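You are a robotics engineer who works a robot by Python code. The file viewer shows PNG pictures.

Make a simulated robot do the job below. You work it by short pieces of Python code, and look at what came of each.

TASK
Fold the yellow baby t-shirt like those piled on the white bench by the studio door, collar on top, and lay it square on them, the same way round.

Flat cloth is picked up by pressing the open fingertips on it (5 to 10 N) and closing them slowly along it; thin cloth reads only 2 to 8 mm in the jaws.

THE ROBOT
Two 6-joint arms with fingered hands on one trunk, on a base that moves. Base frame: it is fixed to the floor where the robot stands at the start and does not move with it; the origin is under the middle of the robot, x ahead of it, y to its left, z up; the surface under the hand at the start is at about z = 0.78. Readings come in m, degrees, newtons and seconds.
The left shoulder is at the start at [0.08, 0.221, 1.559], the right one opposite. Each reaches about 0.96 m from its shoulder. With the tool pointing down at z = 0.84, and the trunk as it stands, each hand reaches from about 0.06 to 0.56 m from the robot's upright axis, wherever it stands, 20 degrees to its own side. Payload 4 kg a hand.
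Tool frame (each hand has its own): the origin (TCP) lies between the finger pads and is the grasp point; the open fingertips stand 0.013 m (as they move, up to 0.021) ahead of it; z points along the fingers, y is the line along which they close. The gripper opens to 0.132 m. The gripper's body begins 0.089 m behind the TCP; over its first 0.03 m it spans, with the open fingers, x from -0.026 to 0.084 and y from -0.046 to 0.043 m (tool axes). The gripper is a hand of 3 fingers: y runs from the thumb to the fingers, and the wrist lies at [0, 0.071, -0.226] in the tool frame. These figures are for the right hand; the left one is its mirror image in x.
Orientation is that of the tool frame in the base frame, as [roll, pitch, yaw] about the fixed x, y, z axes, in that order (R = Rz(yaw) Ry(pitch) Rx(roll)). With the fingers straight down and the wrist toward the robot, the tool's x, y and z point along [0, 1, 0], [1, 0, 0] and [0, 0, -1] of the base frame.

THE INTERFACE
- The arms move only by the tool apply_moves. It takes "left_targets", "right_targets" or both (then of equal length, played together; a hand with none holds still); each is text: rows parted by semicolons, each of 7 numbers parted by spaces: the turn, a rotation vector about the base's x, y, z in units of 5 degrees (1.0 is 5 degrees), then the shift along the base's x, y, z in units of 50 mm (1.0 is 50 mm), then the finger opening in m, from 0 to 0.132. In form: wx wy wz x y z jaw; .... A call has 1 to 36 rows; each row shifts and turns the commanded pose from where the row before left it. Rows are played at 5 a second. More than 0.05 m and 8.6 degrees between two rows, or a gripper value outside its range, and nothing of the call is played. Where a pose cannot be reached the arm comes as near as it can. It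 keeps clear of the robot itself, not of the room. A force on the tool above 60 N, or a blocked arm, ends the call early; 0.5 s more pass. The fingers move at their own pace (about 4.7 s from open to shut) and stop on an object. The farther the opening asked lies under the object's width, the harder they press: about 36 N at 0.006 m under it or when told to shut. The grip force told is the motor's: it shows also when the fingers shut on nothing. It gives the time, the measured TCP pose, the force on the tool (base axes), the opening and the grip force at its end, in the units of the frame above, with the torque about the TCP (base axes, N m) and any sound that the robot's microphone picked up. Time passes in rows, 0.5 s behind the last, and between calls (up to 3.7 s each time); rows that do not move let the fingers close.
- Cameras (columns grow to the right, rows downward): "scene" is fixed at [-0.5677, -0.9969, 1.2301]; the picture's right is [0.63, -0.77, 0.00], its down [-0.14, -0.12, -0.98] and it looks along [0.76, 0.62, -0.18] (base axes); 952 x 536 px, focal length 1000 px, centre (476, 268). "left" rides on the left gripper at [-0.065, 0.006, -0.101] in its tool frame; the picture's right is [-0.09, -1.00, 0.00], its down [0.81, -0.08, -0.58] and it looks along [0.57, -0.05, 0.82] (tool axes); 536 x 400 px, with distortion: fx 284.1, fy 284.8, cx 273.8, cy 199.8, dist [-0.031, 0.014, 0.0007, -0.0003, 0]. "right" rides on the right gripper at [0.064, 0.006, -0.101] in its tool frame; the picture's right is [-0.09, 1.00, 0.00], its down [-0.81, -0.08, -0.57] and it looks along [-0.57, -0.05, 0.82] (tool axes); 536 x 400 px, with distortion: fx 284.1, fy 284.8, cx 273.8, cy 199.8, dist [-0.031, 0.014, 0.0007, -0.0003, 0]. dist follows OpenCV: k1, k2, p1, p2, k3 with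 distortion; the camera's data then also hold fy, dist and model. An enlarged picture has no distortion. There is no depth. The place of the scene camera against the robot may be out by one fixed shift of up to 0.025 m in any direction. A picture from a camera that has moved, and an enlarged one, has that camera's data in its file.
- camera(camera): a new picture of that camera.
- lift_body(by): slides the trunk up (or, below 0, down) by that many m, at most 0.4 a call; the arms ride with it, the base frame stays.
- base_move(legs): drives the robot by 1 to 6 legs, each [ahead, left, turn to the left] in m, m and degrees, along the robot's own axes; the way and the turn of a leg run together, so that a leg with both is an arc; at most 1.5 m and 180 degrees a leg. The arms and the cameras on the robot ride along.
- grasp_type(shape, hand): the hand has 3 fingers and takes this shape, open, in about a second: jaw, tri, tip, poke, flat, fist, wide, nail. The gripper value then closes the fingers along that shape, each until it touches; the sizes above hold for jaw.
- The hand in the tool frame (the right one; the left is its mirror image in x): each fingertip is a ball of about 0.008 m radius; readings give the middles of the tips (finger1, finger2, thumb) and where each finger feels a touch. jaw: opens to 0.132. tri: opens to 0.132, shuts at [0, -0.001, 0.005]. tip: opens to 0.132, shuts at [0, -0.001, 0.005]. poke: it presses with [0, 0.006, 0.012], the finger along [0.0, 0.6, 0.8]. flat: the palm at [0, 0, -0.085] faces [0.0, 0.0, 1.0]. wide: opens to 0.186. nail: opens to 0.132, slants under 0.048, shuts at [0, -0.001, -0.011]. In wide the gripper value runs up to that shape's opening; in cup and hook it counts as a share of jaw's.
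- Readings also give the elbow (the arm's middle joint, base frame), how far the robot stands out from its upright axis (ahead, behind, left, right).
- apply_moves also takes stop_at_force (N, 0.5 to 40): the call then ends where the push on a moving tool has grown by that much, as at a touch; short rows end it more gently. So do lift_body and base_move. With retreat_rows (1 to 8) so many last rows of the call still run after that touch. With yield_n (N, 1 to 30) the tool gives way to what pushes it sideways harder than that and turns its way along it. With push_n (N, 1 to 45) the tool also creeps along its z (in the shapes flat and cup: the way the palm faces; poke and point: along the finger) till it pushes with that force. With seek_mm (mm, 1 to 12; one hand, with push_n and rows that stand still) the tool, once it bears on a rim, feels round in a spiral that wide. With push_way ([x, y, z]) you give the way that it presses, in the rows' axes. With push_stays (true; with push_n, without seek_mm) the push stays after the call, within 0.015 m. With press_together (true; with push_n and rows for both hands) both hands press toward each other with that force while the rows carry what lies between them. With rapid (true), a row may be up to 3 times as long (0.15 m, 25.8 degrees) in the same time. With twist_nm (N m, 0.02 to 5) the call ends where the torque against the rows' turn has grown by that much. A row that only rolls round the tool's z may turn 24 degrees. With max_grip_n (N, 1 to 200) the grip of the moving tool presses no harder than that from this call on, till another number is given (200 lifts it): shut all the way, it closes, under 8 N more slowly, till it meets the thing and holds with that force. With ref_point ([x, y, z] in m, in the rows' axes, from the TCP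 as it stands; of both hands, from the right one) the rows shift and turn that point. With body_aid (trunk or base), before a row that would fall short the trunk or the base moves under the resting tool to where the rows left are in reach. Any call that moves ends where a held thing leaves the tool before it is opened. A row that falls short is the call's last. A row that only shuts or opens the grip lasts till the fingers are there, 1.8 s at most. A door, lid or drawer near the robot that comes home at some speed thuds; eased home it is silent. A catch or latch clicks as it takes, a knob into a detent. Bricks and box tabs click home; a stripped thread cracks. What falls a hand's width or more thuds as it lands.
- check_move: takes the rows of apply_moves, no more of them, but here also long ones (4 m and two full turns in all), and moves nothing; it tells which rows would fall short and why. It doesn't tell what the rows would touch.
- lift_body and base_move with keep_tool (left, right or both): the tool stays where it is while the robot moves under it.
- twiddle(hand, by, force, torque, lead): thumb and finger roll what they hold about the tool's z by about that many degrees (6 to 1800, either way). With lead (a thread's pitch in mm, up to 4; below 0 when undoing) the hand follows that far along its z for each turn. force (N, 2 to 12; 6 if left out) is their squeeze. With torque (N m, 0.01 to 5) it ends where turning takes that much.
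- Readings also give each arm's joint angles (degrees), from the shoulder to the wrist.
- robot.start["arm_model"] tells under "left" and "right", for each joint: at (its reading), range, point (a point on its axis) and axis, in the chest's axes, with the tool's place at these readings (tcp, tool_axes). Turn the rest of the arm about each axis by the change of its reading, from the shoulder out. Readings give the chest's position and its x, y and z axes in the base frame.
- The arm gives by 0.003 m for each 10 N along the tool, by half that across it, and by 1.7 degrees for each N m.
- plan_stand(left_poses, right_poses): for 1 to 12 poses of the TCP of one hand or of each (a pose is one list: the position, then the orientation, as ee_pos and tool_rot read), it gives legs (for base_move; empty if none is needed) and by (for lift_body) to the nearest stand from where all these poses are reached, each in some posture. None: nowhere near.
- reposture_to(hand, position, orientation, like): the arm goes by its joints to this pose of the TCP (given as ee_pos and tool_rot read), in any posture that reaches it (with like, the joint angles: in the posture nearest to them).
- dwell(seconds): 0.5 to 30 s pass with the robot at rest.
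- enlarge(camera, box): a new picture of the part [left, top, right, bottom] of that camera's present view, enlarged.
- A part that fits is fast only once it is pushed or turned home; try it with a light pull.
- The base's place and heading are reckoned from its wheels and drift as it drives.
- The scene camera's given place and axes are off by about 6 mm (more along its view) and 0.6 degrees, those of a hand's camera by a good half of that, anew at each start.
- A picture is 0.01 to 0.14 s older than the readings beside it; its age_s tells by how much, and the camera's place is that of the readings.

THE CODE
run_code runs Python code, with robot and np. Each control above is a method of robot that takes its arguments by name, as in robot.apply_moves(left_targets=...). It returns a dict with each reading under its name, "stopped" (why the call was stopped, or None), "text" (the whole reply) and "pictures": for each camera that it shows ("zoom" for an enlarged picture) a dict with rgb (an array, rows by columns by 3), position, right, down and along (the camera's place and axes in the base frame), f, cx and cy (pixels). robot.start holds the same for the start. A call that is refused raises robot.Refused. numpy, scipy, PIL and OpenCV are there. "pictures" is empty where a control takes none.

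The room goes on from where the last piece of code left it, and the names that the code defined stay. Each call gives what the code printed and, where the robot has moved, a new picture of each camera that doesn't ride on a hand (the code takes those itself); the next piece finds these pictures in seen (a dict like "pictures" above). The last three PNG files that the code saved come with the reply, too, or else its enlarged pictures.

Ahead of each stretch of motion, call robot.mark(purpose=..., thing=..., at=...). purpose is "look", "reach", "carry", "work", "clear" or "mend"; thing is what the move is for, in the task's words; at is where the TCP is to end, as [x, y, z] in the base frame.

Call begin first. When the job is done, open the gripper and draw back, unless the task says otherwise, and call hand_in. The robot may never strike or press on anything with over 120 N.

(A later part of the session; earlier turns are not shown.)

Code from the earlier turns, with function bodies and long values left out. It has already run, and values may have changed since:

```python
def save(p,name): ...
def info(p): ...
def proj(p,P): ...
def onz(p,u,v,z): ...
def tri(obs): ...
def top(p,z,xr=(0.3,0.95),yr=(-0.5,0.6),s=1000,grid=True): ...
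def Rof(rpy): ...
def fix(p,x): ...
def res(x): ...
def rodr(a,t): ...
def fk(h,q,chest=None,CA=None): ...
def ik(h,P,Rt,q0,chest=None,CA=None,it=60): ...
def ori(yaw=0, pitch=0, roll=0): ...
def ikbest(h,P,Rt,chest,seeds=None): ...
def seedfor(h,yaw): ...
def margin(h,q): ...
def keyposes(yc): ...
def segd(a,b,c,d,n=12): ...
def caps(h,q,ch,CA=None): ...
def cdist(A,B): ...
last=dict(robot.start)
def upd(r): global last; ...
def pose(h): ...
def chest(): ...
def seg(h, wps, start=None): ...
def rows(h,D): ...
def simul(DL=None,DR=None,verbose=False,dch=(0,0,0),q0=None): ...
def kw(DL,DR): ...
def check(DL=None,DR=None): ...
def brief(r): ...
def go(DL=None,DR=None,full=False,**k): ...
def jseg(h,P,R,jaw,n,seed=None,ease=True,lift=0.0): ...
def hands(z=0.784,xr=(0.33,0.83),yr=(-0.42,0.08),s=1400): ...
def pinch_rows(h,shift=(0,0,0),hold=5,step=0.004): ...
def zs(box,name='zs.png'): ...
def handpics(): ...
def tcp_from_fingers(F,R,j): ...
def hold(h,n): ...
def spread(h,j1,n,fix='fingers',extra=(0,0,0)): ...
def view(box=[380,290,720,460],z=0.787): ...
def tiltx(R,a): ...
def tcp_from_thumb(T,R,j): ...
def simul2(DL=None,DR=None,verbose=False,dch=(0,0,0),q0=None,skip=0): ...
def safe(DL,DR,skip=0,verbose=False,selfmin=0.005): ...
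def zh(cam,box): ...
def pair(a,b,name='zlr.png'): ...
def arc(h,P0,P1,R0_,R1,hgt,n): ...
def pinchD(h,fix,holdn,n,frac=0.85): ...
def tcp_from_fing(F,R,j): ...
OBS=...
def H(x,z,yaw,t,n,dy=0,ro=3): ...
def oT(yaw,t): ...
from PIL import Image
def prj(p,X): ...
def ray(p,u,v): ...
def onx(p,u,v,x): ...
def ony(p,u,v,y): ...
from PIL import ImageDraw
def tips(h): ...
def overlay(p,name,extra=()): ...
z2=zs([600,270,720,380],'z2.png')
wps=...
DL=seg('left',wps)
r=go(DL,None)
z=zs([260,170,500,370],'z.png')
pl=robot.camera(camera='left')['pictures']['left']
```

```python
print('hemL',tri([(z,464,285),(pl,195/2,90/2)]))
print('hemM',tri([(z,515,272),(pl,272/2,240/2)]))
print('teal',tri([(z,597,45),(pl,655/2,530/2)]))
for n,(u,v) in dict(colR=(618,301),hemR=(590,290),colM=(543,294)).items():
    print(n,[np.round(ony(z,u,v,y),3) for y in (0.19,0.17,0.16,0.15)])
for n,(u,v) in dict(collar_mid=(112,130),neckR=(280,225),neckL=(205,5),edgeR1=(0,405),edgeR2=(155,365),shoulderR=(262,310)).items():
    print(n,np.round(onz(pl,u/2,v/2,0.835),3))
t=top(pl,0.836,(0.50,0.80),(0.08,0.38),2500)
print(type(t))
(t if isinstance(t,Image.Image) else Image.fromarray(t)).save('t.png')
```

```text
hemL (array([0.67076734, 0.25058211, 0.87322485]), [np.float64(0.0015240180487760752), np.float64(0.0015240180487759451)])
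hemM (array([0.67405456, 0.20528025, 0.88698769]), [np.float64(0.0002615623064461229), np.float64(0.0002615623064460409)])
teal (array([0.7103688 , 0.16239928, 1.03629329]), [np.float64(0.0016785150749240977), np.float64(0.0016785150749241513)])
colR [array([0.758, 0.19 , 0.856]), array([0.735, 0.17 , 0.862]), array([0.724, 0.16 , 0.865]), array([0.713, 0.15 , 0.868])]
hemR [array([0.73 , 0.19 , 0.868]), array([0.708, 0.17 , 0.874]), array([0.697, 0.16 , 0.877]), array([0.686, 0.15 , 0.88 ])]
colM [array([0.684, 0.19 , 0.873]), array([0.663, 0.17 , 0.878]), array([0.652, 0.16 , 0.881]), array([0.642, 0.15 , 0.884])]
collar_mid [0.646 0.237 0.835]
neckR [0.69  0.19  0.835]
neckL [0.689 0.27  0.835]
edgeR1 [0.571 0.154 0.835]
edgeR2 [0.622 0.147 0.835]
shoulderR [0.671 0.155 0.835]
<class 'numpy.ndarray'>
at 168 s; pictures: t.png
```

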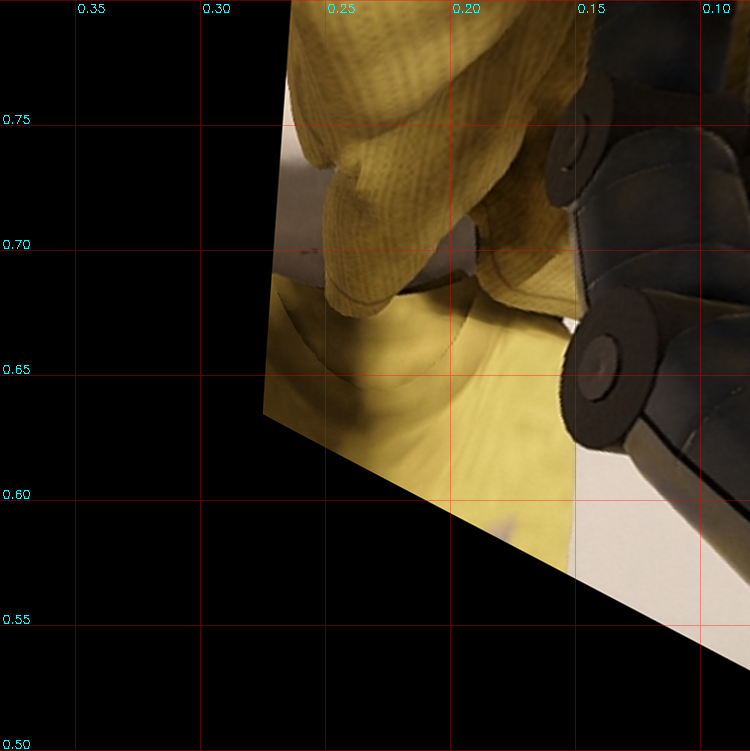

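```python
zp=zs([290,275,430,355],'zp.png')
zl=zh('left',[0,0,200,220])
print(type(zl))
Image.fromarray(zl['rgb']).save('zl.png')
```

```text
<class 'dict'>
at 168 s; pictures: zp.png, zl.png
```

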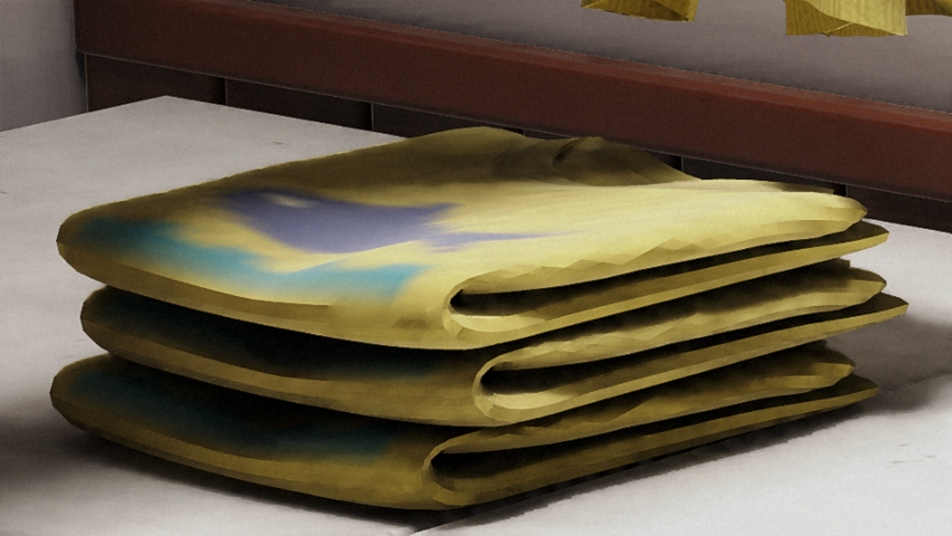

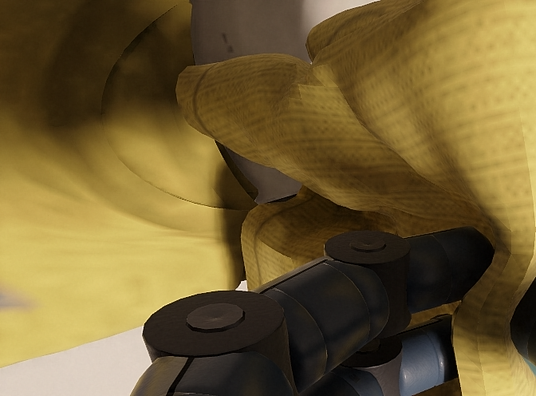

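```python
def dr(p,d=(0,0.0046,0)):
    q=dict(p); q['position']=np.array(p['position'])-np.array(d); return q
q=dr(zp)
print('tail',tri([(q,578,233),(zl,42,305)]))
print('neckL',tri([(q,600,138),(zl,187,-3)]))
print('shoulderR',tri([(q,866,212),(zl,245,283)]))
print('collar mid',tri([(q,545,178),(zl,101,110)]))
for zz in (0.826,0.830,0.834):
    print(zz,'nearL',np.round(onz(q,57,240,zz),3),'nearR',np.round(onz(q,445,305,zz),3),'farR',np.round(onz(q,866,212,zz),3),'farL',np.round(onz(q,480,128,zz+0.004),3))
for zz in (0.788,0.79):
    print(zz,'nearL',np.round(onz(q,52,395,zz),3),'nearR',np.round(onz(q,424,470,zz),3))
print('farR bottom',np.round(onz(q,877,392,0.783),3), 'bench corner',np.round(onz(q,165,96,0.78),3))
print('seam',np.round(onz(q,430,530,0.78),3),np.round(onz(q,940,372,0.78),3))
```

```text
tail (array([0.59557158, 0.17290136, 0.83652763]), [np.float64(0.0009065075276071252), np.float64(0.0009065075276071527)])
neckL (array([0.69535661, 0.26849039, 0.8305135 ]), [np.float64(0.004811811681782295), np.float64(0.00481181168178225)])
shoulderR (array([0.67438573, 0.14823412, 0.83071118]), [np.float64(0.0017059010868734287), np.float64(0.0017059010868732984)])
collar mid (array([0.6481926 , 0.2379524 , 0.83259794]), [np.float64(0.0015850353152936046), np.float64(0.0015850353152934136)])
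0.826 nearL [0.542 0.306 0.826] nearR [0.553 0.175 0.826] farR [0.693 0.164 0.826] farL [0.693 0.306 0.83 ]
0.83 nearL [0.53  0.292 0.83 ] nearR [0.541 0.163 0.83 ] farR [0.68  0.152 0.83 ] farL [0.68  0.292 0.834]
0.834 nearL [0.519 0.279 0.834] nearR [0.529 0.151 0.834] farR [0.667 0.14  0.834] farL [0.667 0.278 0.838]
0.788 nearL [0.532 0.299 0.788] nearR [0.539 0.17  0.788]
0.79 nearL [0.527 0.293 0.79 ] nearR [0.533 0.164 0.79 ]
farR bottom [0.679 0.148 0.783] bench corner [0.833 0.591 0.78 ]
seam [0.521 0.15  0.78 ] [0.714 0.157 0.78 ]
at 168 s; pictures: none, as the robot has not moved
```

```python
wps=[(np.array([0.714,0.226,0.998]),oT(172,38),0.0,2),
     (np.array([0.718,0.231,0.970]),oT(172,36),0.0,2),
     (np.array([0.692,0.231,0.961]),oT(172,35),0.0,2),
     (np.array([0.655,0.230,0.956]),oT(173,36),0.0,2),
     (np.array([0.620,0.229,0.944]),oT(173,38),0.0,2),
     (np.array([0.590,0.228,0.922]),oT(173,42),0.0,3),
     (np.array([0.568,0.226,0.896]),oT(173,46),0.0,3)]
DL=seg('left',wps)
ok=safe(DL,None); print(ok)
if ok:
    robot.mark(purpose='carry',thing='folded yellow t-shirt onto the pile',at=[0.568,0.226,0.896])
    r=go(DL,None)
    z=zs([265,225,455,365],'z.png')
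    pl=robot.camera(camera='left')['pictures']['left']
    Image.fromarray(pl['rgb']).resize((1072,800)).save('l.png')
```

```text
{'err': 0.0, 'ang': 0.0, 'mar': 28.906, 'self': 0.312, 'obs': 0.05, 'wall': 0.58}
every row is in reach
True
stopped: None clock 172.0
  left [0.5676, 0.2258, 0.8964] [-133.9, 0.0, -96.7] F [0.3, 0.5, 1.1] w 0.0094 grip 13.0 q [43.4, 1.2, 0.0, 109.2, 69.6, -54.8, 118.3]
  right [0.5008, -0.3951, 0.9001] [-176.8, -4.0, -38.2] F [-0.1, 0.2, 0.3] w 0.0893 grip 0.0 q [-0.2, 5.5, 0.0, 125.9, 30.6, -97.5, 140.3]
at 172 s; pictures: scene, z.png, l.png
```

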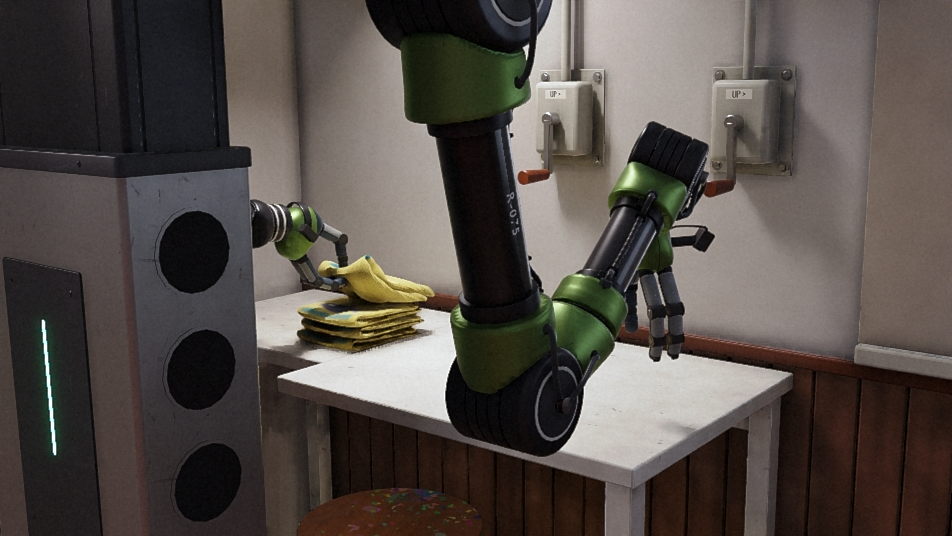

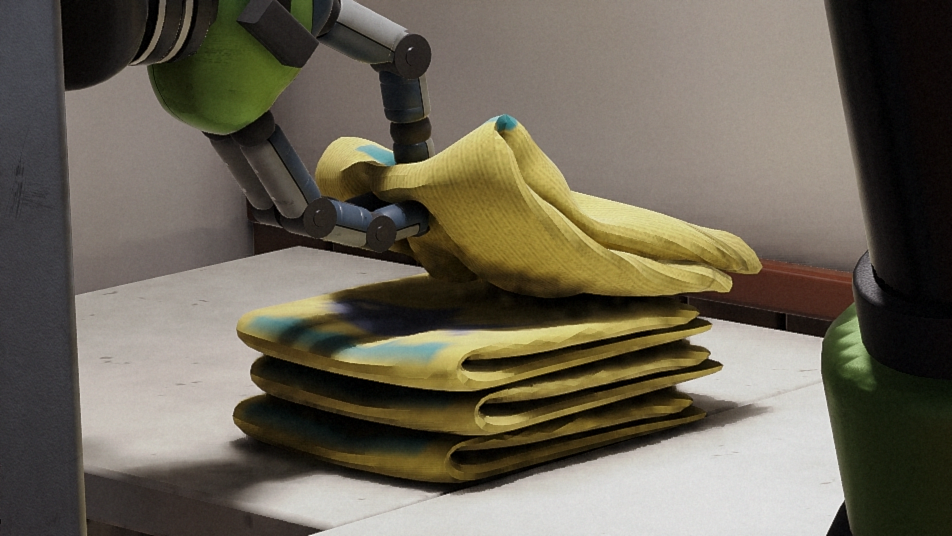

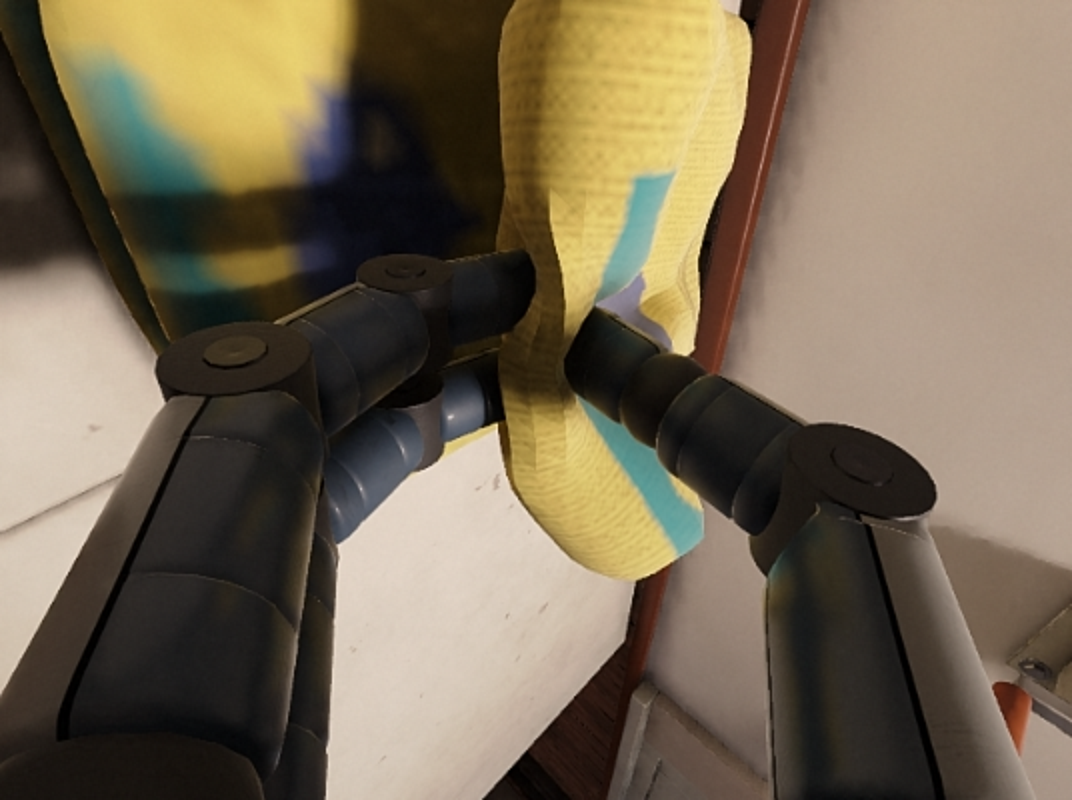

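```python
q=dr(z)
for n,(u,v) in dict(nearA=(45,20),nearB=(70,130),nearC=(120,250),nearD=(165,345)).items():
    print(n,np.round(onz(pl,u/2,v/2,0.831),3))
print('right edge',np.round(onz(pl,445/2,457/2,0.833),3),np.round(onz(pl,495/2,423/2,0.833),3))
print('teal R',tri([(q,505,122),(pl,690/2,545/2)]))
print('teal L',tri([(q,357,148),(pl,655/2,173/2)]))
for n,(u,v) in dict(colR=(762,268),hemR=(732,287),belly=(550,296)).items():
    print(n,[np.round(ony(q,u,v,y),3) for y in (0.17,0.16,0.15,0.14)])
print('colL?',[np.round(onz(pl,752/2,30/2,zz),3) for zz in (0.85,0.86,0.87,0.88)])
t=top(pl,0.832,(0.45,0.75),(0.08,0.38),2500); Image.fromarray(t).save('t.png')
print(OBS)
print(last['left_elbow'])
```

```text
nearA [0.52  0.288 0.831]
nearB [0.516 0.272 0.831]
nearC [0.515 0.251 0.831]
nearD [0.514 0.229 0.831]
right edge [0.58  0.148 0.833] [0.604 0.149 0.833]
teal R (array([0.58775224, 0.17860415, 0.927665  ]), [np.float64(0.0004705292754835804), np.float64(0.00047052927548358686)])
teal L (array([0.58259323, 0.26745512, 0.9066904 ]), [np.float64(7.176478173398153e-05), np.float64(7.17647817341396e-05)])
colR [array([0.745, 0.17 , 0.837]), array([0.733, 0.16 , 0.841]), array([0.722, 0.15 , 0.844]), array([0.711, 0.14 , 0.847])]
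hemR [array([0.724, 0.17 , 0.832]), array([0.712, 0.16 , 0.835]), array([0.701, 0.15 , 0.838]), array([0.69 , 0.14 , 0.842])]
belly [array([0.604, 0.17 , 0.848]), array([0.594, 0.16 , 0.852]), array([0.584, 0.15 , 0.855]), array([0.574, 0.14 , 0.858])]
colL? [array([0.718, 0.273, 0.85 ]), array([0.698, 0.276, 0.86 ]), array([0.679, 0.278, 0.87 ]), array([0.659, 0.28 , 0.88 ])]
[(array([ 0.73 , -0.04 ,  1.061]), array([ 0.79 , -0.04 ,  1.061]), 0.013), (array([ 0.73 , -0.358,  1.061]), array([ 0.79 , -0.358,  1.061]), 0.013), (array([ 0.79, -0.04,  1.06]), array([ 0.79, -0.04,  1.16]), 0.015), (array([ 0.79 , -0.358,  1.06 ]), array([ 0.79 , -0.358,  1.16 ]), 0.015), (array([ 0.865, -0.04 ,  1.1  ]), array([ 0.865, -0.04 ,  1.2  ]), 0.065), (array([ 0.865, -0.358,  1.1  ]), array([ 0.865, -0.358,  1.2  ]), 0.065), (array([0.32, 0.37, 0.95]), array([0.32, 0.37, 1.15]), 0.015)]
[0.113, 0.021, 0.919]
at 172 s; pictures: t.png
```

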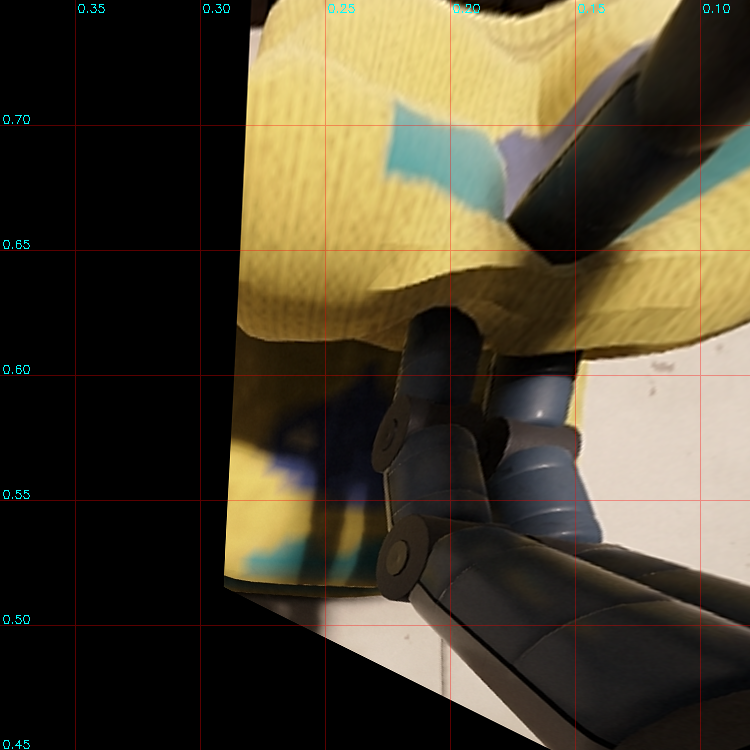

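```python
wps=[(np.array([0.552,0.2255,0.880]),oT(174,47),0.0,2),
     (np.array([0.539,0.225,0.865]),oT(175,48),0.0,3)]
DL=seg('left',wps)
ok=safe(DL,None); print(ok)
if ok:
    robot.mark(purpose='carry',thing='folded yellow t-shirt onto the pile',at=[0.539,0.225,0.865])
    r=go(DL,None)
    z=zs([265,235,455,365],'z.png')
    pl=robot.camera(camera='left')['pictures']['left']
    Image.fromarray(pl['rgb']).resize((1072,800)).save('l.png')
```

```text
{'err': 0.0, 'ang': 0.0, 'mar': 38.559, 'self': 0.312, 'obs': 0.051, 'wall': 0.399}
every row is in reach
True
stopped: None clock 173.5
  left [0.5392, 0.2241, 0.8656] [-132.0, -0.1, -95.3] F [0.7, 0.4, 1.4] w 0.0094 grip 12.1 q [46.3, -4.0, 0.0, 108.4, 76.7, -53.6, 109.5]
  right [0.5007, -0.3952, 0.9001] [-176.8, -4.0, -38.2] F [-0.2, 0.0, 0.2] w 0.0893 grip 0.0 q [-0.2, 5.5, 0.0, 125.9, 30.6, -97.5, 140.3]
at 173 s; pictures: scene, z.png, l.png
```

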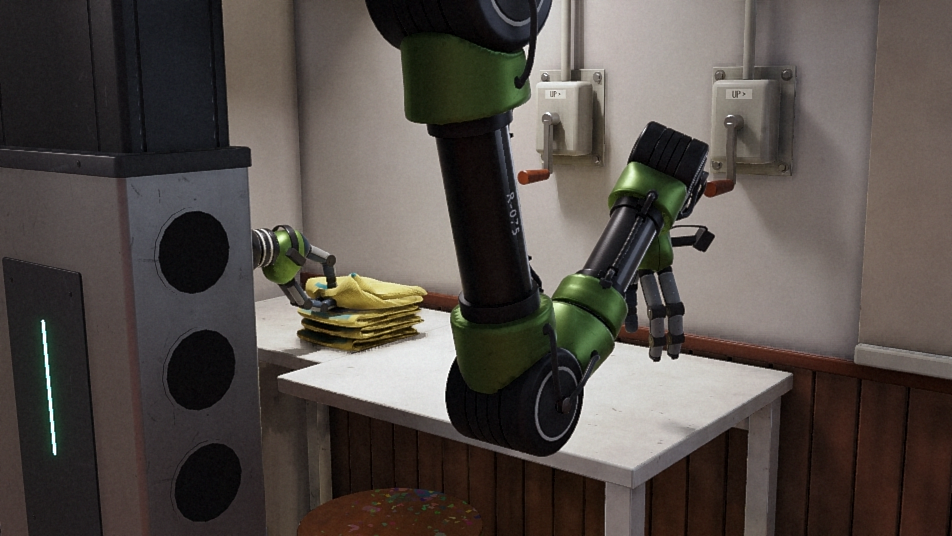

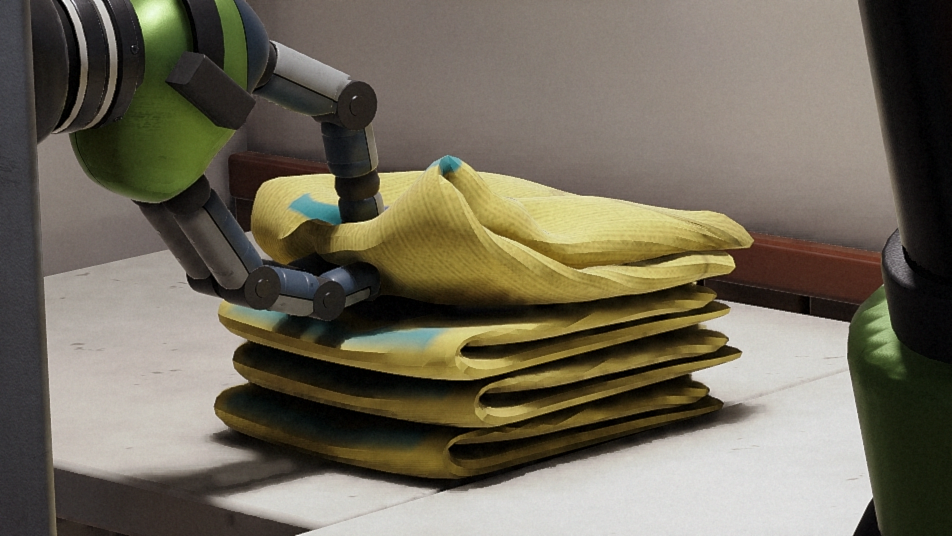

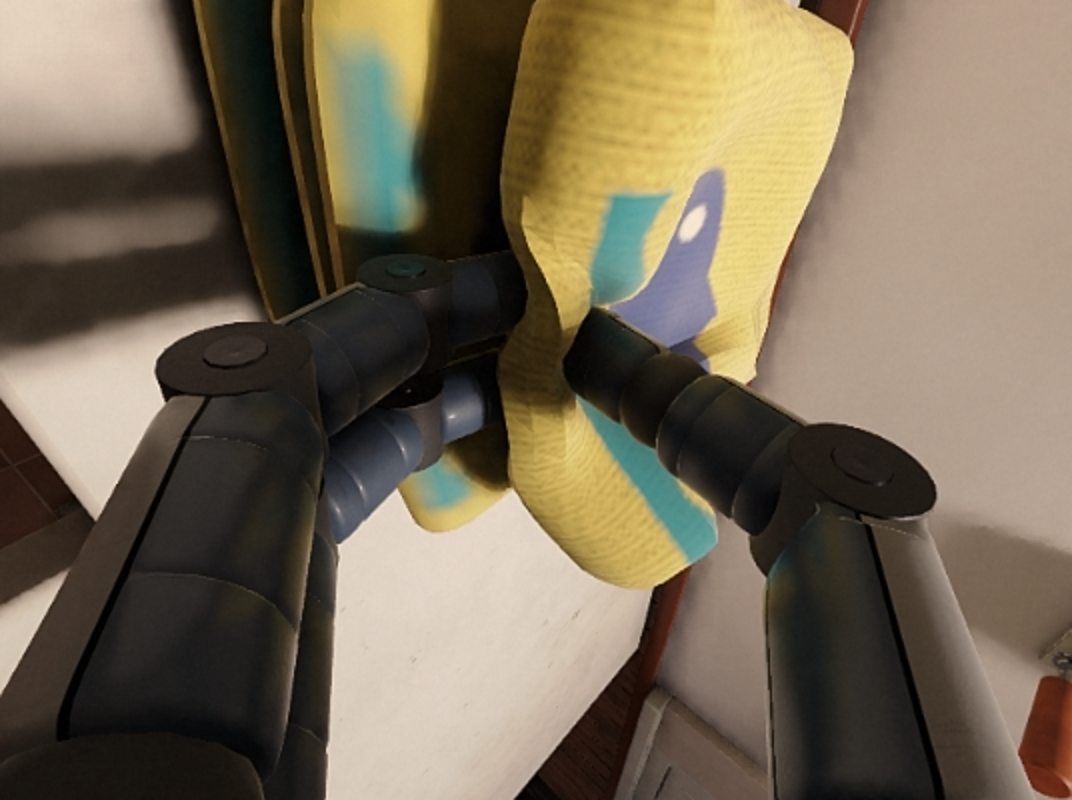

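```python
q=dr(z)
print('teal R',tri([(q,449,163),(pl,703/2,548/2)]))
print('teal L',tri([(q,296,201),(pl,640/2,195/2)]))
print('far L',[np.round(onz(pl,851/2,40/2,zz),3) for zz in (0.85,0.86,0.865,0.87)])
print('far M',[np.round(onz(pl,780/2,275/2,zz),3) for zz in (0.85,0.86,0.865,0.87)])
print('far R',[np.round(onz(pl,755/2,376/2,zz),3) for zz in (0.85,0.86,0.865,0.87)])
for n,(u,v) in dict(colR=(753,243),neckR=(722,214),hemR=(735,265),belly=(470,305),pileCol=(716,296),pileHem=(730,310)).items():
    print(n,[np.round(ony(q,u,v,y),3) for y in (0.18,0.16,0.15,0.14)])
print('pile near',[np.round(onz(pl,u/2,v/2,0.831),3) for u,v in ((313,10),(325,150),(343,280),(405,505),(425,530))])
print('eye',[np.round(onz(pl,692/2,222/2,zz),3) for zz in (0.86,0.87)])
```

```text
teal R (array([0.55737794, 0.18175422, 0.9020112 ]), [np.float64(0.00034980364430606915), np.float64(0.0003498036443061817)])
teal L (array([0.54858268, 0.26336838, 0.87710889]), [np.float64(0.0005595138041704045), np.float64(0.0005595138041703828)])
far L [array([0.717, 0.273, 0.85 ]), array([0.685, 0.276, 0.86 ]), array([0.669, 0.277, 0.865]), array([0.653, 0.279, 0.87 ])]
far M [array([0.719, 0.179, 0.85 ]), array([0.687, 0.194, 0.86 ]), array([0.671, 0.202, 0.865]), array([0.654, 0.209, 0.87 ])]
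far R [array([0.73 , 0.115, 0.85 ]), array([0.696, 0.138, 0.86 ]), array([0.679, 0.15 , 0.865]), array([0.663, 0.161, 0.87 ])]
colR [array([0.736, 0.18 , 0.839]), array([0.713, 0.16 , 0.846]), array([0.702, 0.15 , 0.849]), array([0.691, 0.14 , 0.852])]
neckR [array([0.716, 0.18 , 0.856]), array([0.694, 0.16 , 0.862]), array([0.683, 0.15 , 0.865]), array([0.672, 0.14 , 0.868])]
hemR [array([0.724, 0.18 , 0.832]), array([0.702, 0.16 , 0.838]), array([0.691, 0.15 , 0.841]), array([0.68 , 0.14 , 0.845])]
belly [array([0.565, 0.18 , 0.843]), array([0.546, 0.16 , 0.849]), array([0.536, 0.15 , 0.852]), array([0.526, 0.14 , 0.855])]
pileCol [array([0.711, 0.18 , 0.82 ]), array([0.69 , 0.16 , 0.827]), array([0.679, 0.15 , 0.83 ]), array([0.668, 0.14 , 0.834])]
pileHem [array([0.72 , 0.18 , 0.813]), array([0.698, 0.16 , 0.819]), array([0.687, 0.15 , 0.823]), array([0.676, 0.14 , 0.826])]
pile near [array([0.52 , 0.287, 0.831]), array([0.518, 0.267, 0.831]), array([0.516, 0.243, 0.831]), array([0.52 , 0.171, 0.831]), array([0.525, 0.156, 0.831])]
eye [array([0.602, 0.239, 0.86 ]), array([0.582, 0.248, 0.87 ])]
at 173 s; pictures: none, as the robot has not moved
```

```python
R1=oT(175,48); P1=np.array([0.528,0.225,0.865])
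yv=R1[:,1]
wps=[(P1,R1,0.0,2),(P1,R1,0.016,1)]
for j in (0.022,0.028,0.034,0.040,0.046,0.052,0.058):
    wps.append((P1+np.array([0,0,-yv[2]*(j-0.0095)/2*0.9]),R1,j,1))
P2=wps[-1][0]
wps+= [(np.array([0.503,0.224,P2[2]+0.008]),oT(176,46),0.066,2),
       (np.array([0.485,0.224,0.93]),oT(177,40),0.08,3),
       (np.array([0.490,0.225,0.995]),oT(178,30),0.09,4)]
DL=seg('left',wps)
ok=safe(DL,None); print(ok,P2)
```

```text
{'err': 0.0, 'ang': 0.001, 'mar': 15.88, 'self': 0.311, 'obs': 0.054, 'wall': 0.369}
every row is in reach
True [0.528      0.225      0.88121914]
at 173 s; pictures: scene
```

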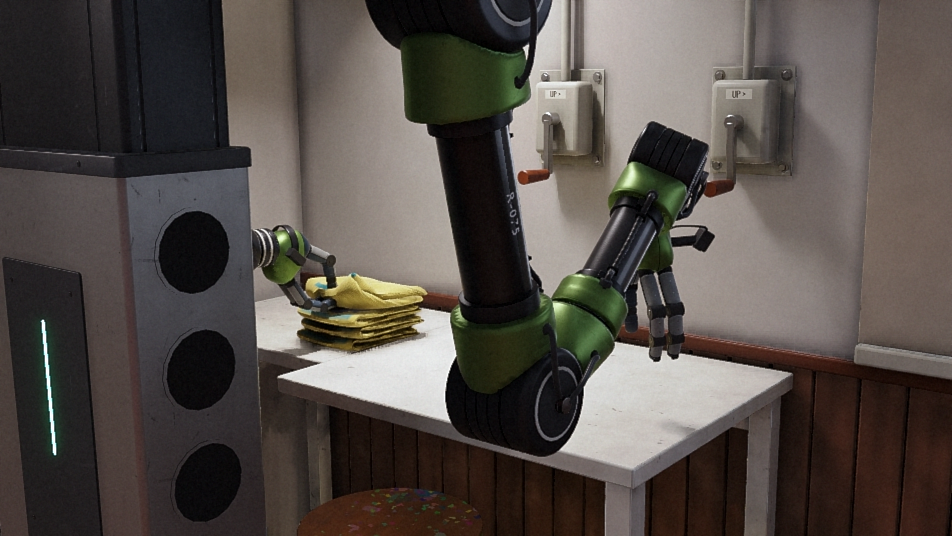

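```python
robot.mark(purpose='carry',thing='folded yellow t-shirt onto the pile',at=[0.528,0.225,0.865])
r=go(seg('left',wps[:1]),None)
DL=seg('left',wps[1:])
robot.mark(purpose='clear',thing='folded yellow t-shirt',at=[0.49,0.225,0.995])
r=go(DL,None)
z=zs([275,255,445,365],'z.png')
pl=robot.camera(camera='left')['pictures']['left']
Image.fromarray(pl['rgb']).resize((1072,800)).save('l.png')
t=top(pl,0.858,(0.45,0.75),(0.08,0.38),2500); Image.fromarray(t).save('t.png')
```

```text
stopped: None clock 174.2
  left [0.5286, 0.2254, 0.865] [-132.0, -0.1, -94.9] F [0.7, 0.7, 1.4] w 0.0094 grip 12.7 q [47.5, -5.2, 0.0, 109.5, 76.9, -54.3, 109.3]
  right [0.5006, -0.3953, 0.9001] [-176.8, -4.0, -38.2] F [0.0, -0.1, 0.6] w 0.0893 grip 0.1 q [-0.2, 5.5, 0.0, 125.9, 30.6, -97.5, 140.3]
stopped: None clock 178.2
  left [0.489, 0.2249, 0.9945] [-150.1, 0.3, -91.9] F [0.4, 0.0, 0.7] w 0.0896 grip 0.1 q [45.8, 6.4, 0.0, 132.1, 44.6, -80.5, 150.0]
  right [0.5008, -0.3951, 0.9001] [-176.8, -4.0, -38.2] F [0.0, -0.1, 0.6] w 0.0893 grip 0.1 q [-0.2, 5.5, 0.0, 125.9, 30.6, -97.5, 140.3]
at 178 s; pictures: scene, z.png, l.png, t.png
```

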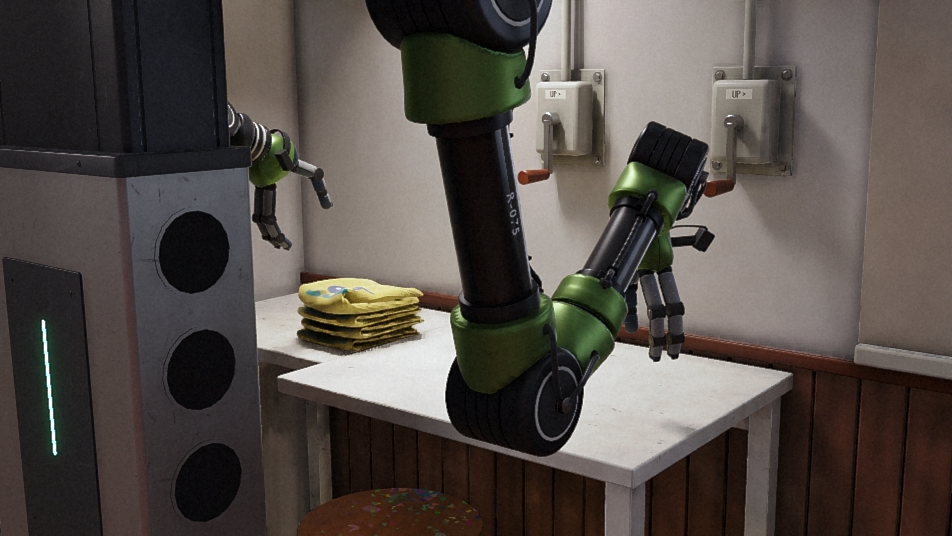

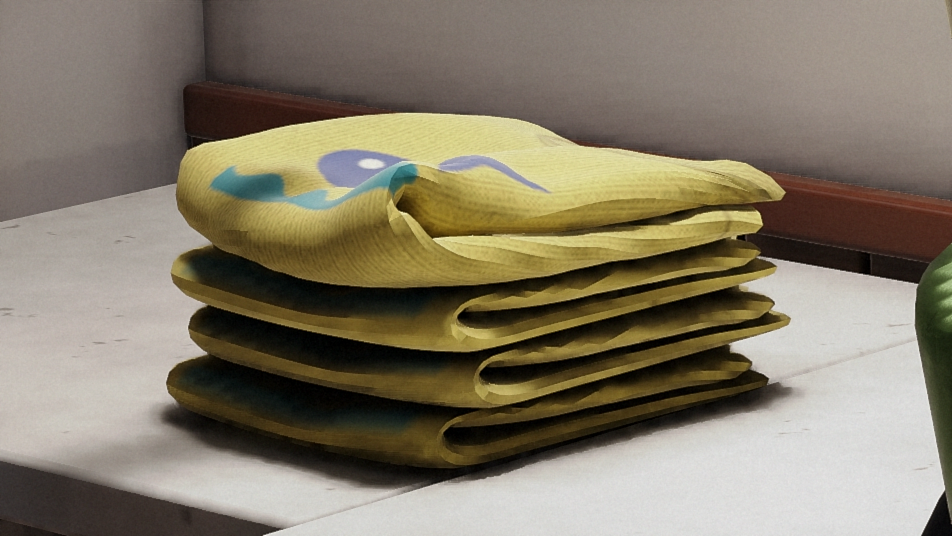

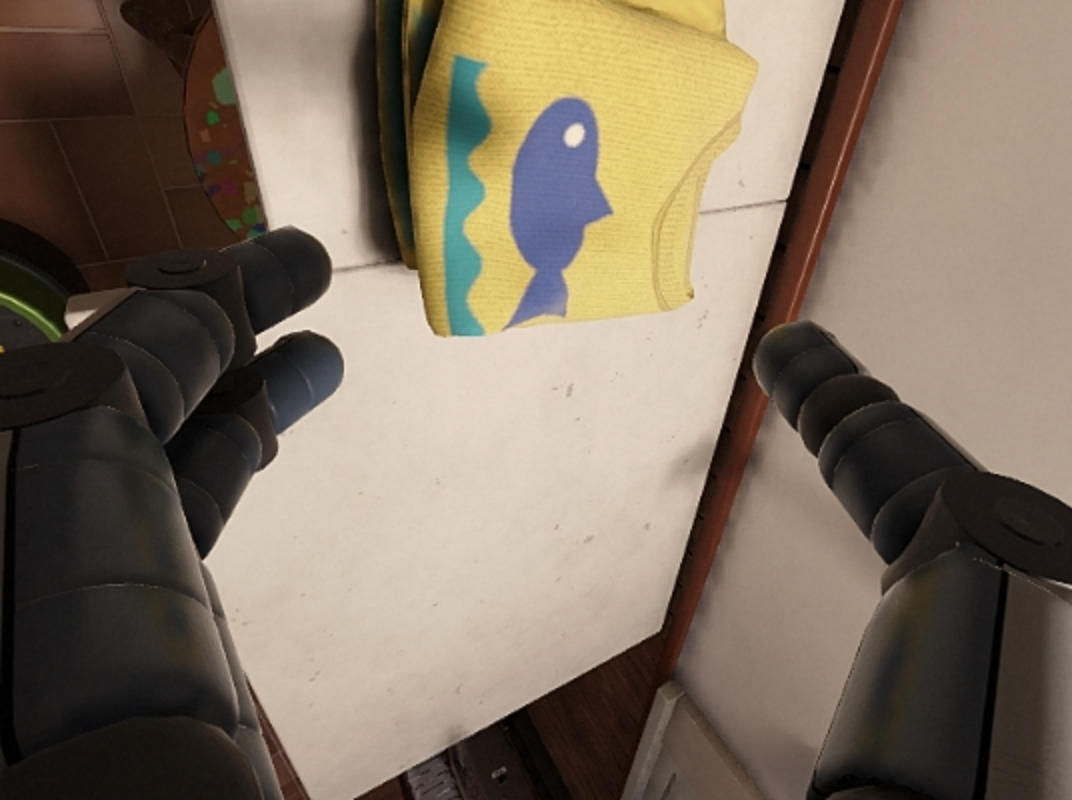

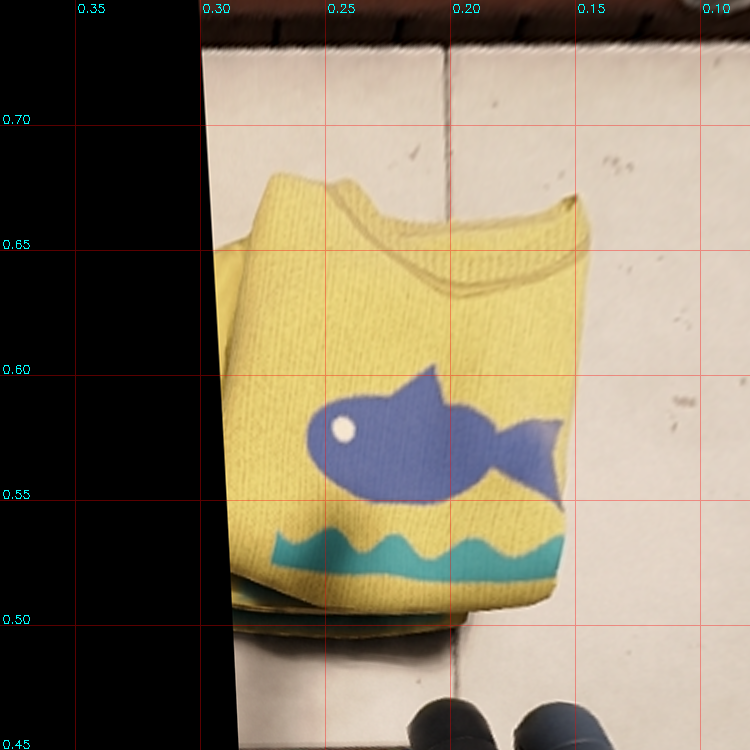

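```python
q=dr(z)
zl=zh('left',[160,0,420,190]); Image.fromarray(zl['rgb']).resize((1072,800)).save('zl.png')
pts=dict(eye=((372,164),(574,134)),tealL_near=((210,185),(456,57)),tealL_far=((232,166),(487,63)),tealR=((402,183),(450,335)),tealR2=((417,166),(484,334)),
 tailtop=((548,191),(568,318)),neckL=((560,137),(741,115)),shL=((535,122),(758,65)),neckR=((735,161),(690,290)))
for n,(a,b) in pts.items():
    X,e=tri([(q,*a),(pl,b[0]/2,b[1]/2)]); print(n,np.round(X,3),round(float(e[0]),4))
za=zs([285,268,365,318],'za.png'); zb=zs([350,268,430,318],'zb.png')
```

```text
eye [0.577 0.243 0.865] 0.003
tealL_near [0.526 0.27  0.863] 0.003
tealL_far [0.535 0.269 0.869] 0.0028
tealR [0.516 0.166 0.877] 0.0049
tealR2 [0.528 0.167 0.882] 0.0025
tailtop [0.58  0.158 0.867] 0.0015
neckL [0.678 0.248 0.859] 0.0012
shL [0.684 0.269 0.86 ] 0.0034
neckR [0.669 0.154 0.862] 0.003
at 178 s; pictures: zl.png, za.png, zb.png
```

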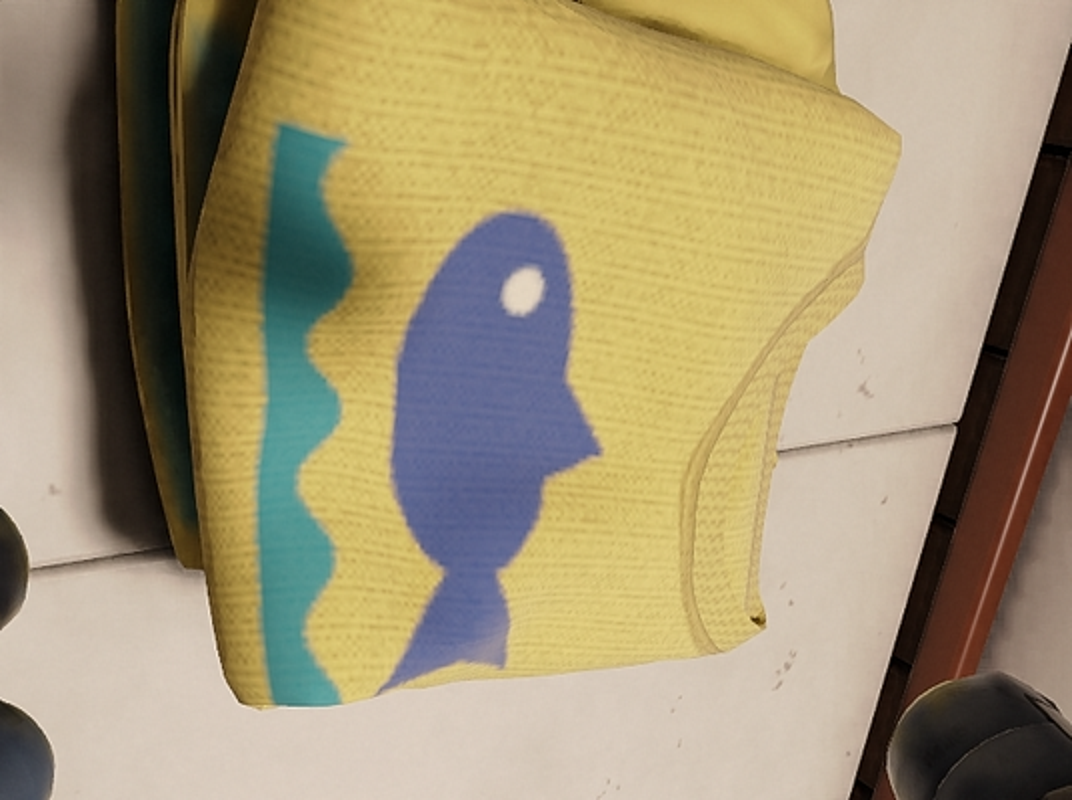

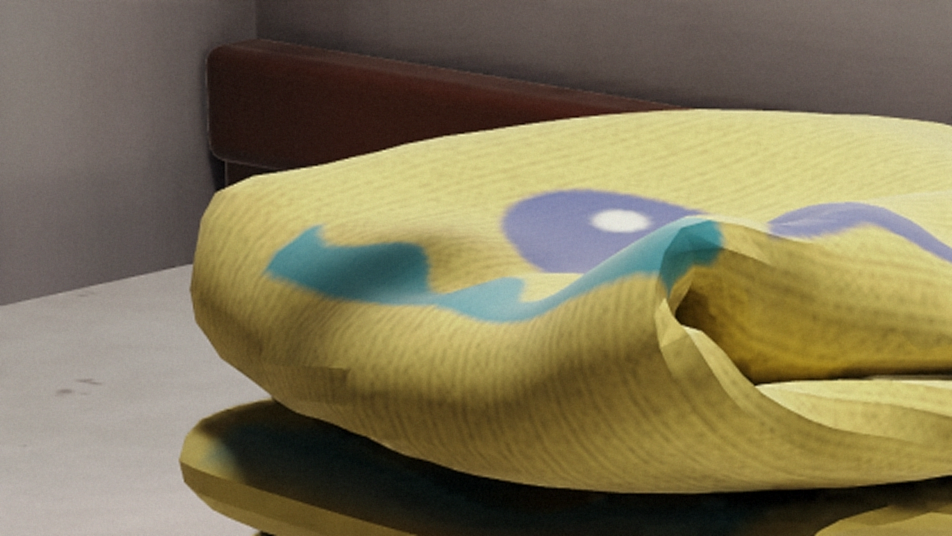

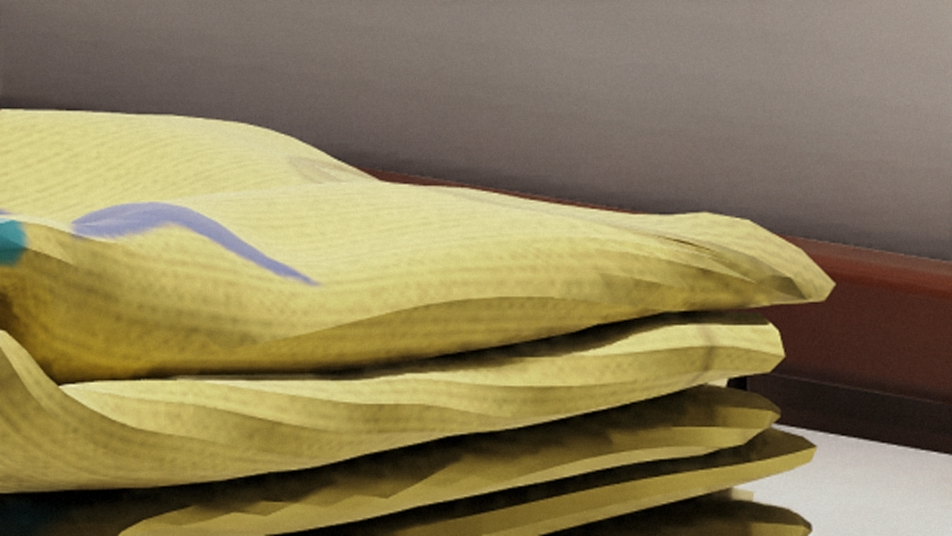

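```python
qb=dr(zb); qa=dr(za)
for n,(u,v) in dict(col_top=(600,215),col_edge=(600,295),col_bot=(600,330),hem_top=(600,355),hem_mid=(600,385),hem_bot=(600,408),pile_top=(600,420),pile_edge=(600,460),col_tip=(835,285),hem_tip=(785,360)).items():
    print(n,[np.round(ony(qb,u,v,y),3) for y in (0.142,0.148,0.155)])
for n,(u,v) in dict(peak=(700,217),corner=(660,300),belly=(760,385),belly_bot=(700,492),valley=(520,300)).items():
    print(n,[np.round(onx(qa,u,v,x),3) for x in (0.51,0.52,0.53,0.54)])
t=top(pl,0.864,(0.48,0.72),(0.10,0.34),3200); Image.fromarray(t).save('t.png')
print([np.round(onz(pl,u/2,v/2,0.855),3) for u,v in ((680,309),(620,318),(560,326))])
```

```text
col_top [array([0.629, 0.142, 0.872]), array([0.636, 0.148, 0.871]), array([0.643, 0.155, 0.868])]
col_edge [array([0.629, 0.142, 0.86 ]), array([0.635, 0.148, 0.858]), array([0.643, 0.155, 0.856])]
col_bot [array([0.629, 0.142, 0.854]), array([0.635, 0.148, 0.852]), array([0.643, 0.155, 0.85 ])]
hem_top [array([0.629, 0.142, 0.85 ]), array([0.635, 0.148, 0.848]), array([0.642, 0.155, 0.846])]
hem_mid [array([0.629, 0.142, 0.845]), array([0.635, 0.148, 0.843]), array([0.642, 0.155, 0.841])]
hem_bot [array([0.628, 0.142, 0.842]), array([0.635, 0.148, 0.84 ]), array([0.642, 0.155, 0.837])]
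pile_top [array([0.628, 0.142, 0.84 ]), array([0.635, 0.148, 0.838]), array([0.642, 0.155, 0.835])]
pile_edge [array([0.628, 0.142, 0.833]), array([0.635, 0.148, 0.831]), array([0.642, 0.155, 0.829])]
col_tip [array([0.684, 0.142, 0.852]), array([0.69 , 0.148, 0.85 ]), array([0.698, 0.155, 0.848])]
hem_tip [array([0.672, 0.142, 0.842]), array([0.678, 0.148, 0.84 ]), array([0.686, 0.155, 0.838])]
peak [array([0.51 , 0.151, 0.89 ]), array([0.52 , 0.161, 0.887]), array([0.53 , 0.172, 0.884]), array([0.54 , 0.182, 0.881])]
corner [array([0.51 , 0.16 , 0.877]), array([0.52 , 0.17 , 0.873]), array([0.53 , 0.181, 0.87 ]), array([0.54 , 0.192, 0.867])]
belly [array([0.51 , 0.139, 0.866]), array([0.52 , 0.149, 0.863]), array([0.53, 0.16, 0.86]), array([0.54 , 0.17 , 0.857])]
belly_bot [array([0.51 , 0.152, 0.848]), array([0.52 , 0.163, 0.845]), array([0.53 , 0.173, 0.842]), array([0.54 , 0.184, 0.838])]
valley [array([0.51 , 0.19 , 0.873]), array([0.52 , 0.201, 0.869]), array([0.53 , 0.212, 0.866]), array([0.54 , 0.223, 0.863])]
[array([0.667, 0.141, 0.855]), array([0.622, 0.144, 0.855]), array([0.582, 0.148, 0.855])]
at 178 s; pictures: t.png
```

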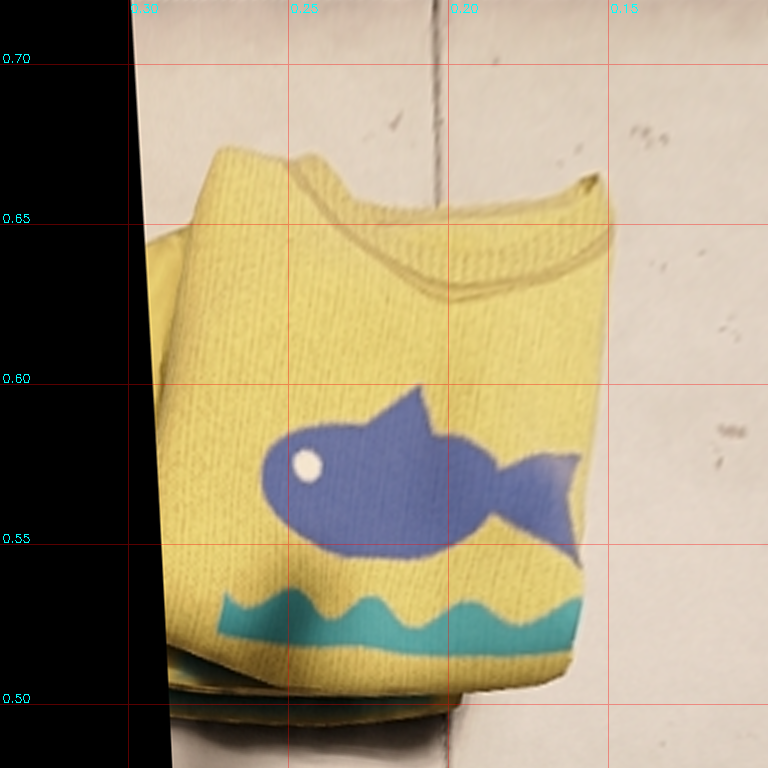

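```python
j=0.09
def oY(yaw,t): return tiltx(ori(yaw),t)
Rn=oY(194,-8)
T0=np.array([0.640,0.120,0.850]); T1=np.array([0.648,0.151,0.850])
wA=[(np.array([0.535,0.165,0.965]),oY(185,14),j,4),
    (tcp_from_thumb(T0+[-0.004,-0.002,0.045],Rn,j),Rn,j,4),
    (tcp_from_thumb(T0,Rn,j),Rn,j,3)]
wB=[(tcp_from_thumb(T1,Rn,j),Rn,j,5)]
DL=seg('left',wA+wB)
print(safe(DL,None))
for P,R,jj,n in wA+wB:
    print(np.round(P,3),[np.round(P+R@np.array(t),3) for t in last['left_fingertips']],'wrist',np.round(P+R@np.array([0,0.071,-0.226]),3))
```

```text
{'err': 0.014, 'ang': 9.08, 'mar': 0.0, 'self': 0.312, 'obs': 0.077, 'wall': 0.61}
left hand would fall short: row 6, 7, 8 (row 6: joint 6 at its end (1 is at the shoulder); short by 0.007 m and 2.0 degrees; no clear posture reaches the last pose from here; it does with the base 0.0 m ahead and 0.1 to the left; it does with the tool turned by [-14.0, -4.0, 2.0] degrees about the base axes; with body_aid the robot looks for a place from which the rows are in reach)
left fingertips at the last pose, as now bent (base frame): [[0.542, 0.138, 0.864], [0.548, 0.114, 0.864], [0.648, 0.151, 0.85]]
False
[0.535 0.165 0.965] [array([0.484, 0.172, 0.947]), array([0.486, 0.148, 0.948]), array([0.588, 0.17 , 0.975])] wrist [0.412 0.154 1.167]
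[0.585 0.105 0.906] [array([0.53 , 0.103, 0.909]), array([0.536, 0.081, 0.909]), array([0.636, 0.118, 0.896])] wrist [0.547 0.096 1.14 ]
[0.589 0.107 0.861] [array([0.534, 0.105, 0.864]), array([0.54 , 0.083, 0.864]), array([0.64 , 0.12 , 0.851])] wrist [0.551 0.098 1.095]
[0.597 0.138 0.861] [array([0.542, 0.136, 0.864]), array([0.548, 0.114, 0.864]), array([0.648, 0.151, 0.851])] wrist [0.559 0.129 1.095]
at 178 s; pictures: scene
```

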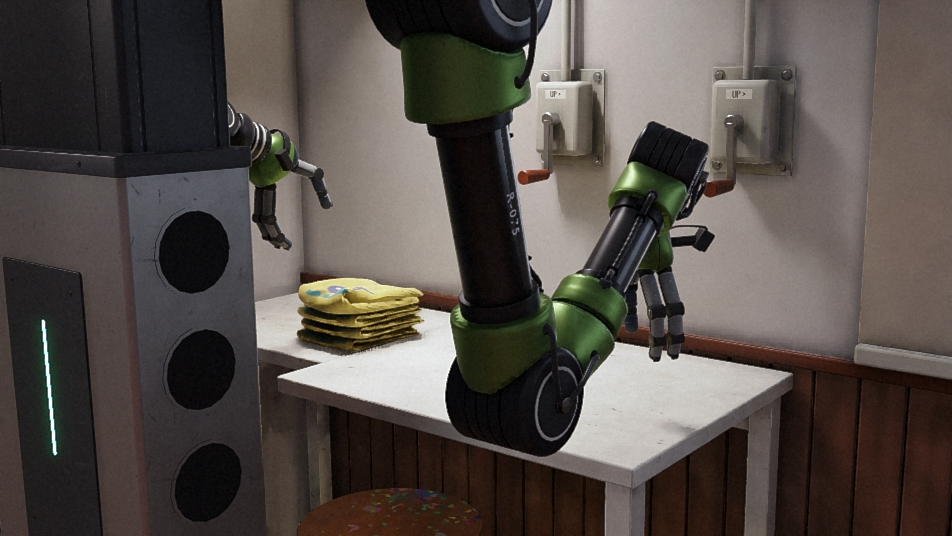

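```python
f1=np.array(last['left_fingertips'][0]); f2=np.array(last['left_fingertips'][1]); fm=(f1+f2)/2
print(f1,f2)
Rn=oY(184,22)
F0=np.array([0.645,0.120,0.850]); F1=np.array([0.653,0.151,0.850])
wA=[(np.array([0.585,0.150,0.965]),oY(181,26),j,4),
    (F0+[-0.010,-0.002,0.040]-Rn@f1,Rn,j,4),
    (F0-Rn@f1,Rn,j,3)]
wB=[(F1-Rn@f1,Rn,j,5)]
DL=seg('left',wA+wB)
print(safe(DL,None))
for P,R,jj,n in wA+wB:
    print(np.round(P,3),[np.round(P+R@np.array(t),3) for t in last['left_fingertips']],'wrist',np.round(P+R@np.array([0,0.071,-0.226]),3))
```

```text
[-0.0114  0.0532  0.0052] [0.0122 0.053  0.0045]
{'err': 0.0, 'ang': 0.001, 'mar': 1.304, 'self': 0.312, 'obs': 0.079, 'wall': 0.601}
every row is in reach
True
[0.585 0.15  0.965] [array([0.539, 0.161, 0.937]), array([0.54 , 0.137, 0.938]), array([0.635, 0.151, 0.986])] wrist [0.422 0.147 1.137]
[0.683 0.11  0.915] [array([0.635, 0.118, 0.89 ]), array([0.637, 0.094, 0.891]), array([0.734, 0.114, 0.932])] wrist [0.533 0.099 1.098]
[0.693 0.112 0.875] [array([0.645, 0.12 , 0.85 ]), array([0.647, 0.096, 0.851]), array([0.744, 0.116, 0.892])] wrist [0.543 0.101 1.058]
[0.701 0.143 0.875] [array([0.653, 0.151, 0.85 ]), array([0.655, 0.127, 0.851]), array([0.752, 0.147, 0.892])] wrist [0.551 0.132 1.058]
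at 178 s; pictures: scene
```

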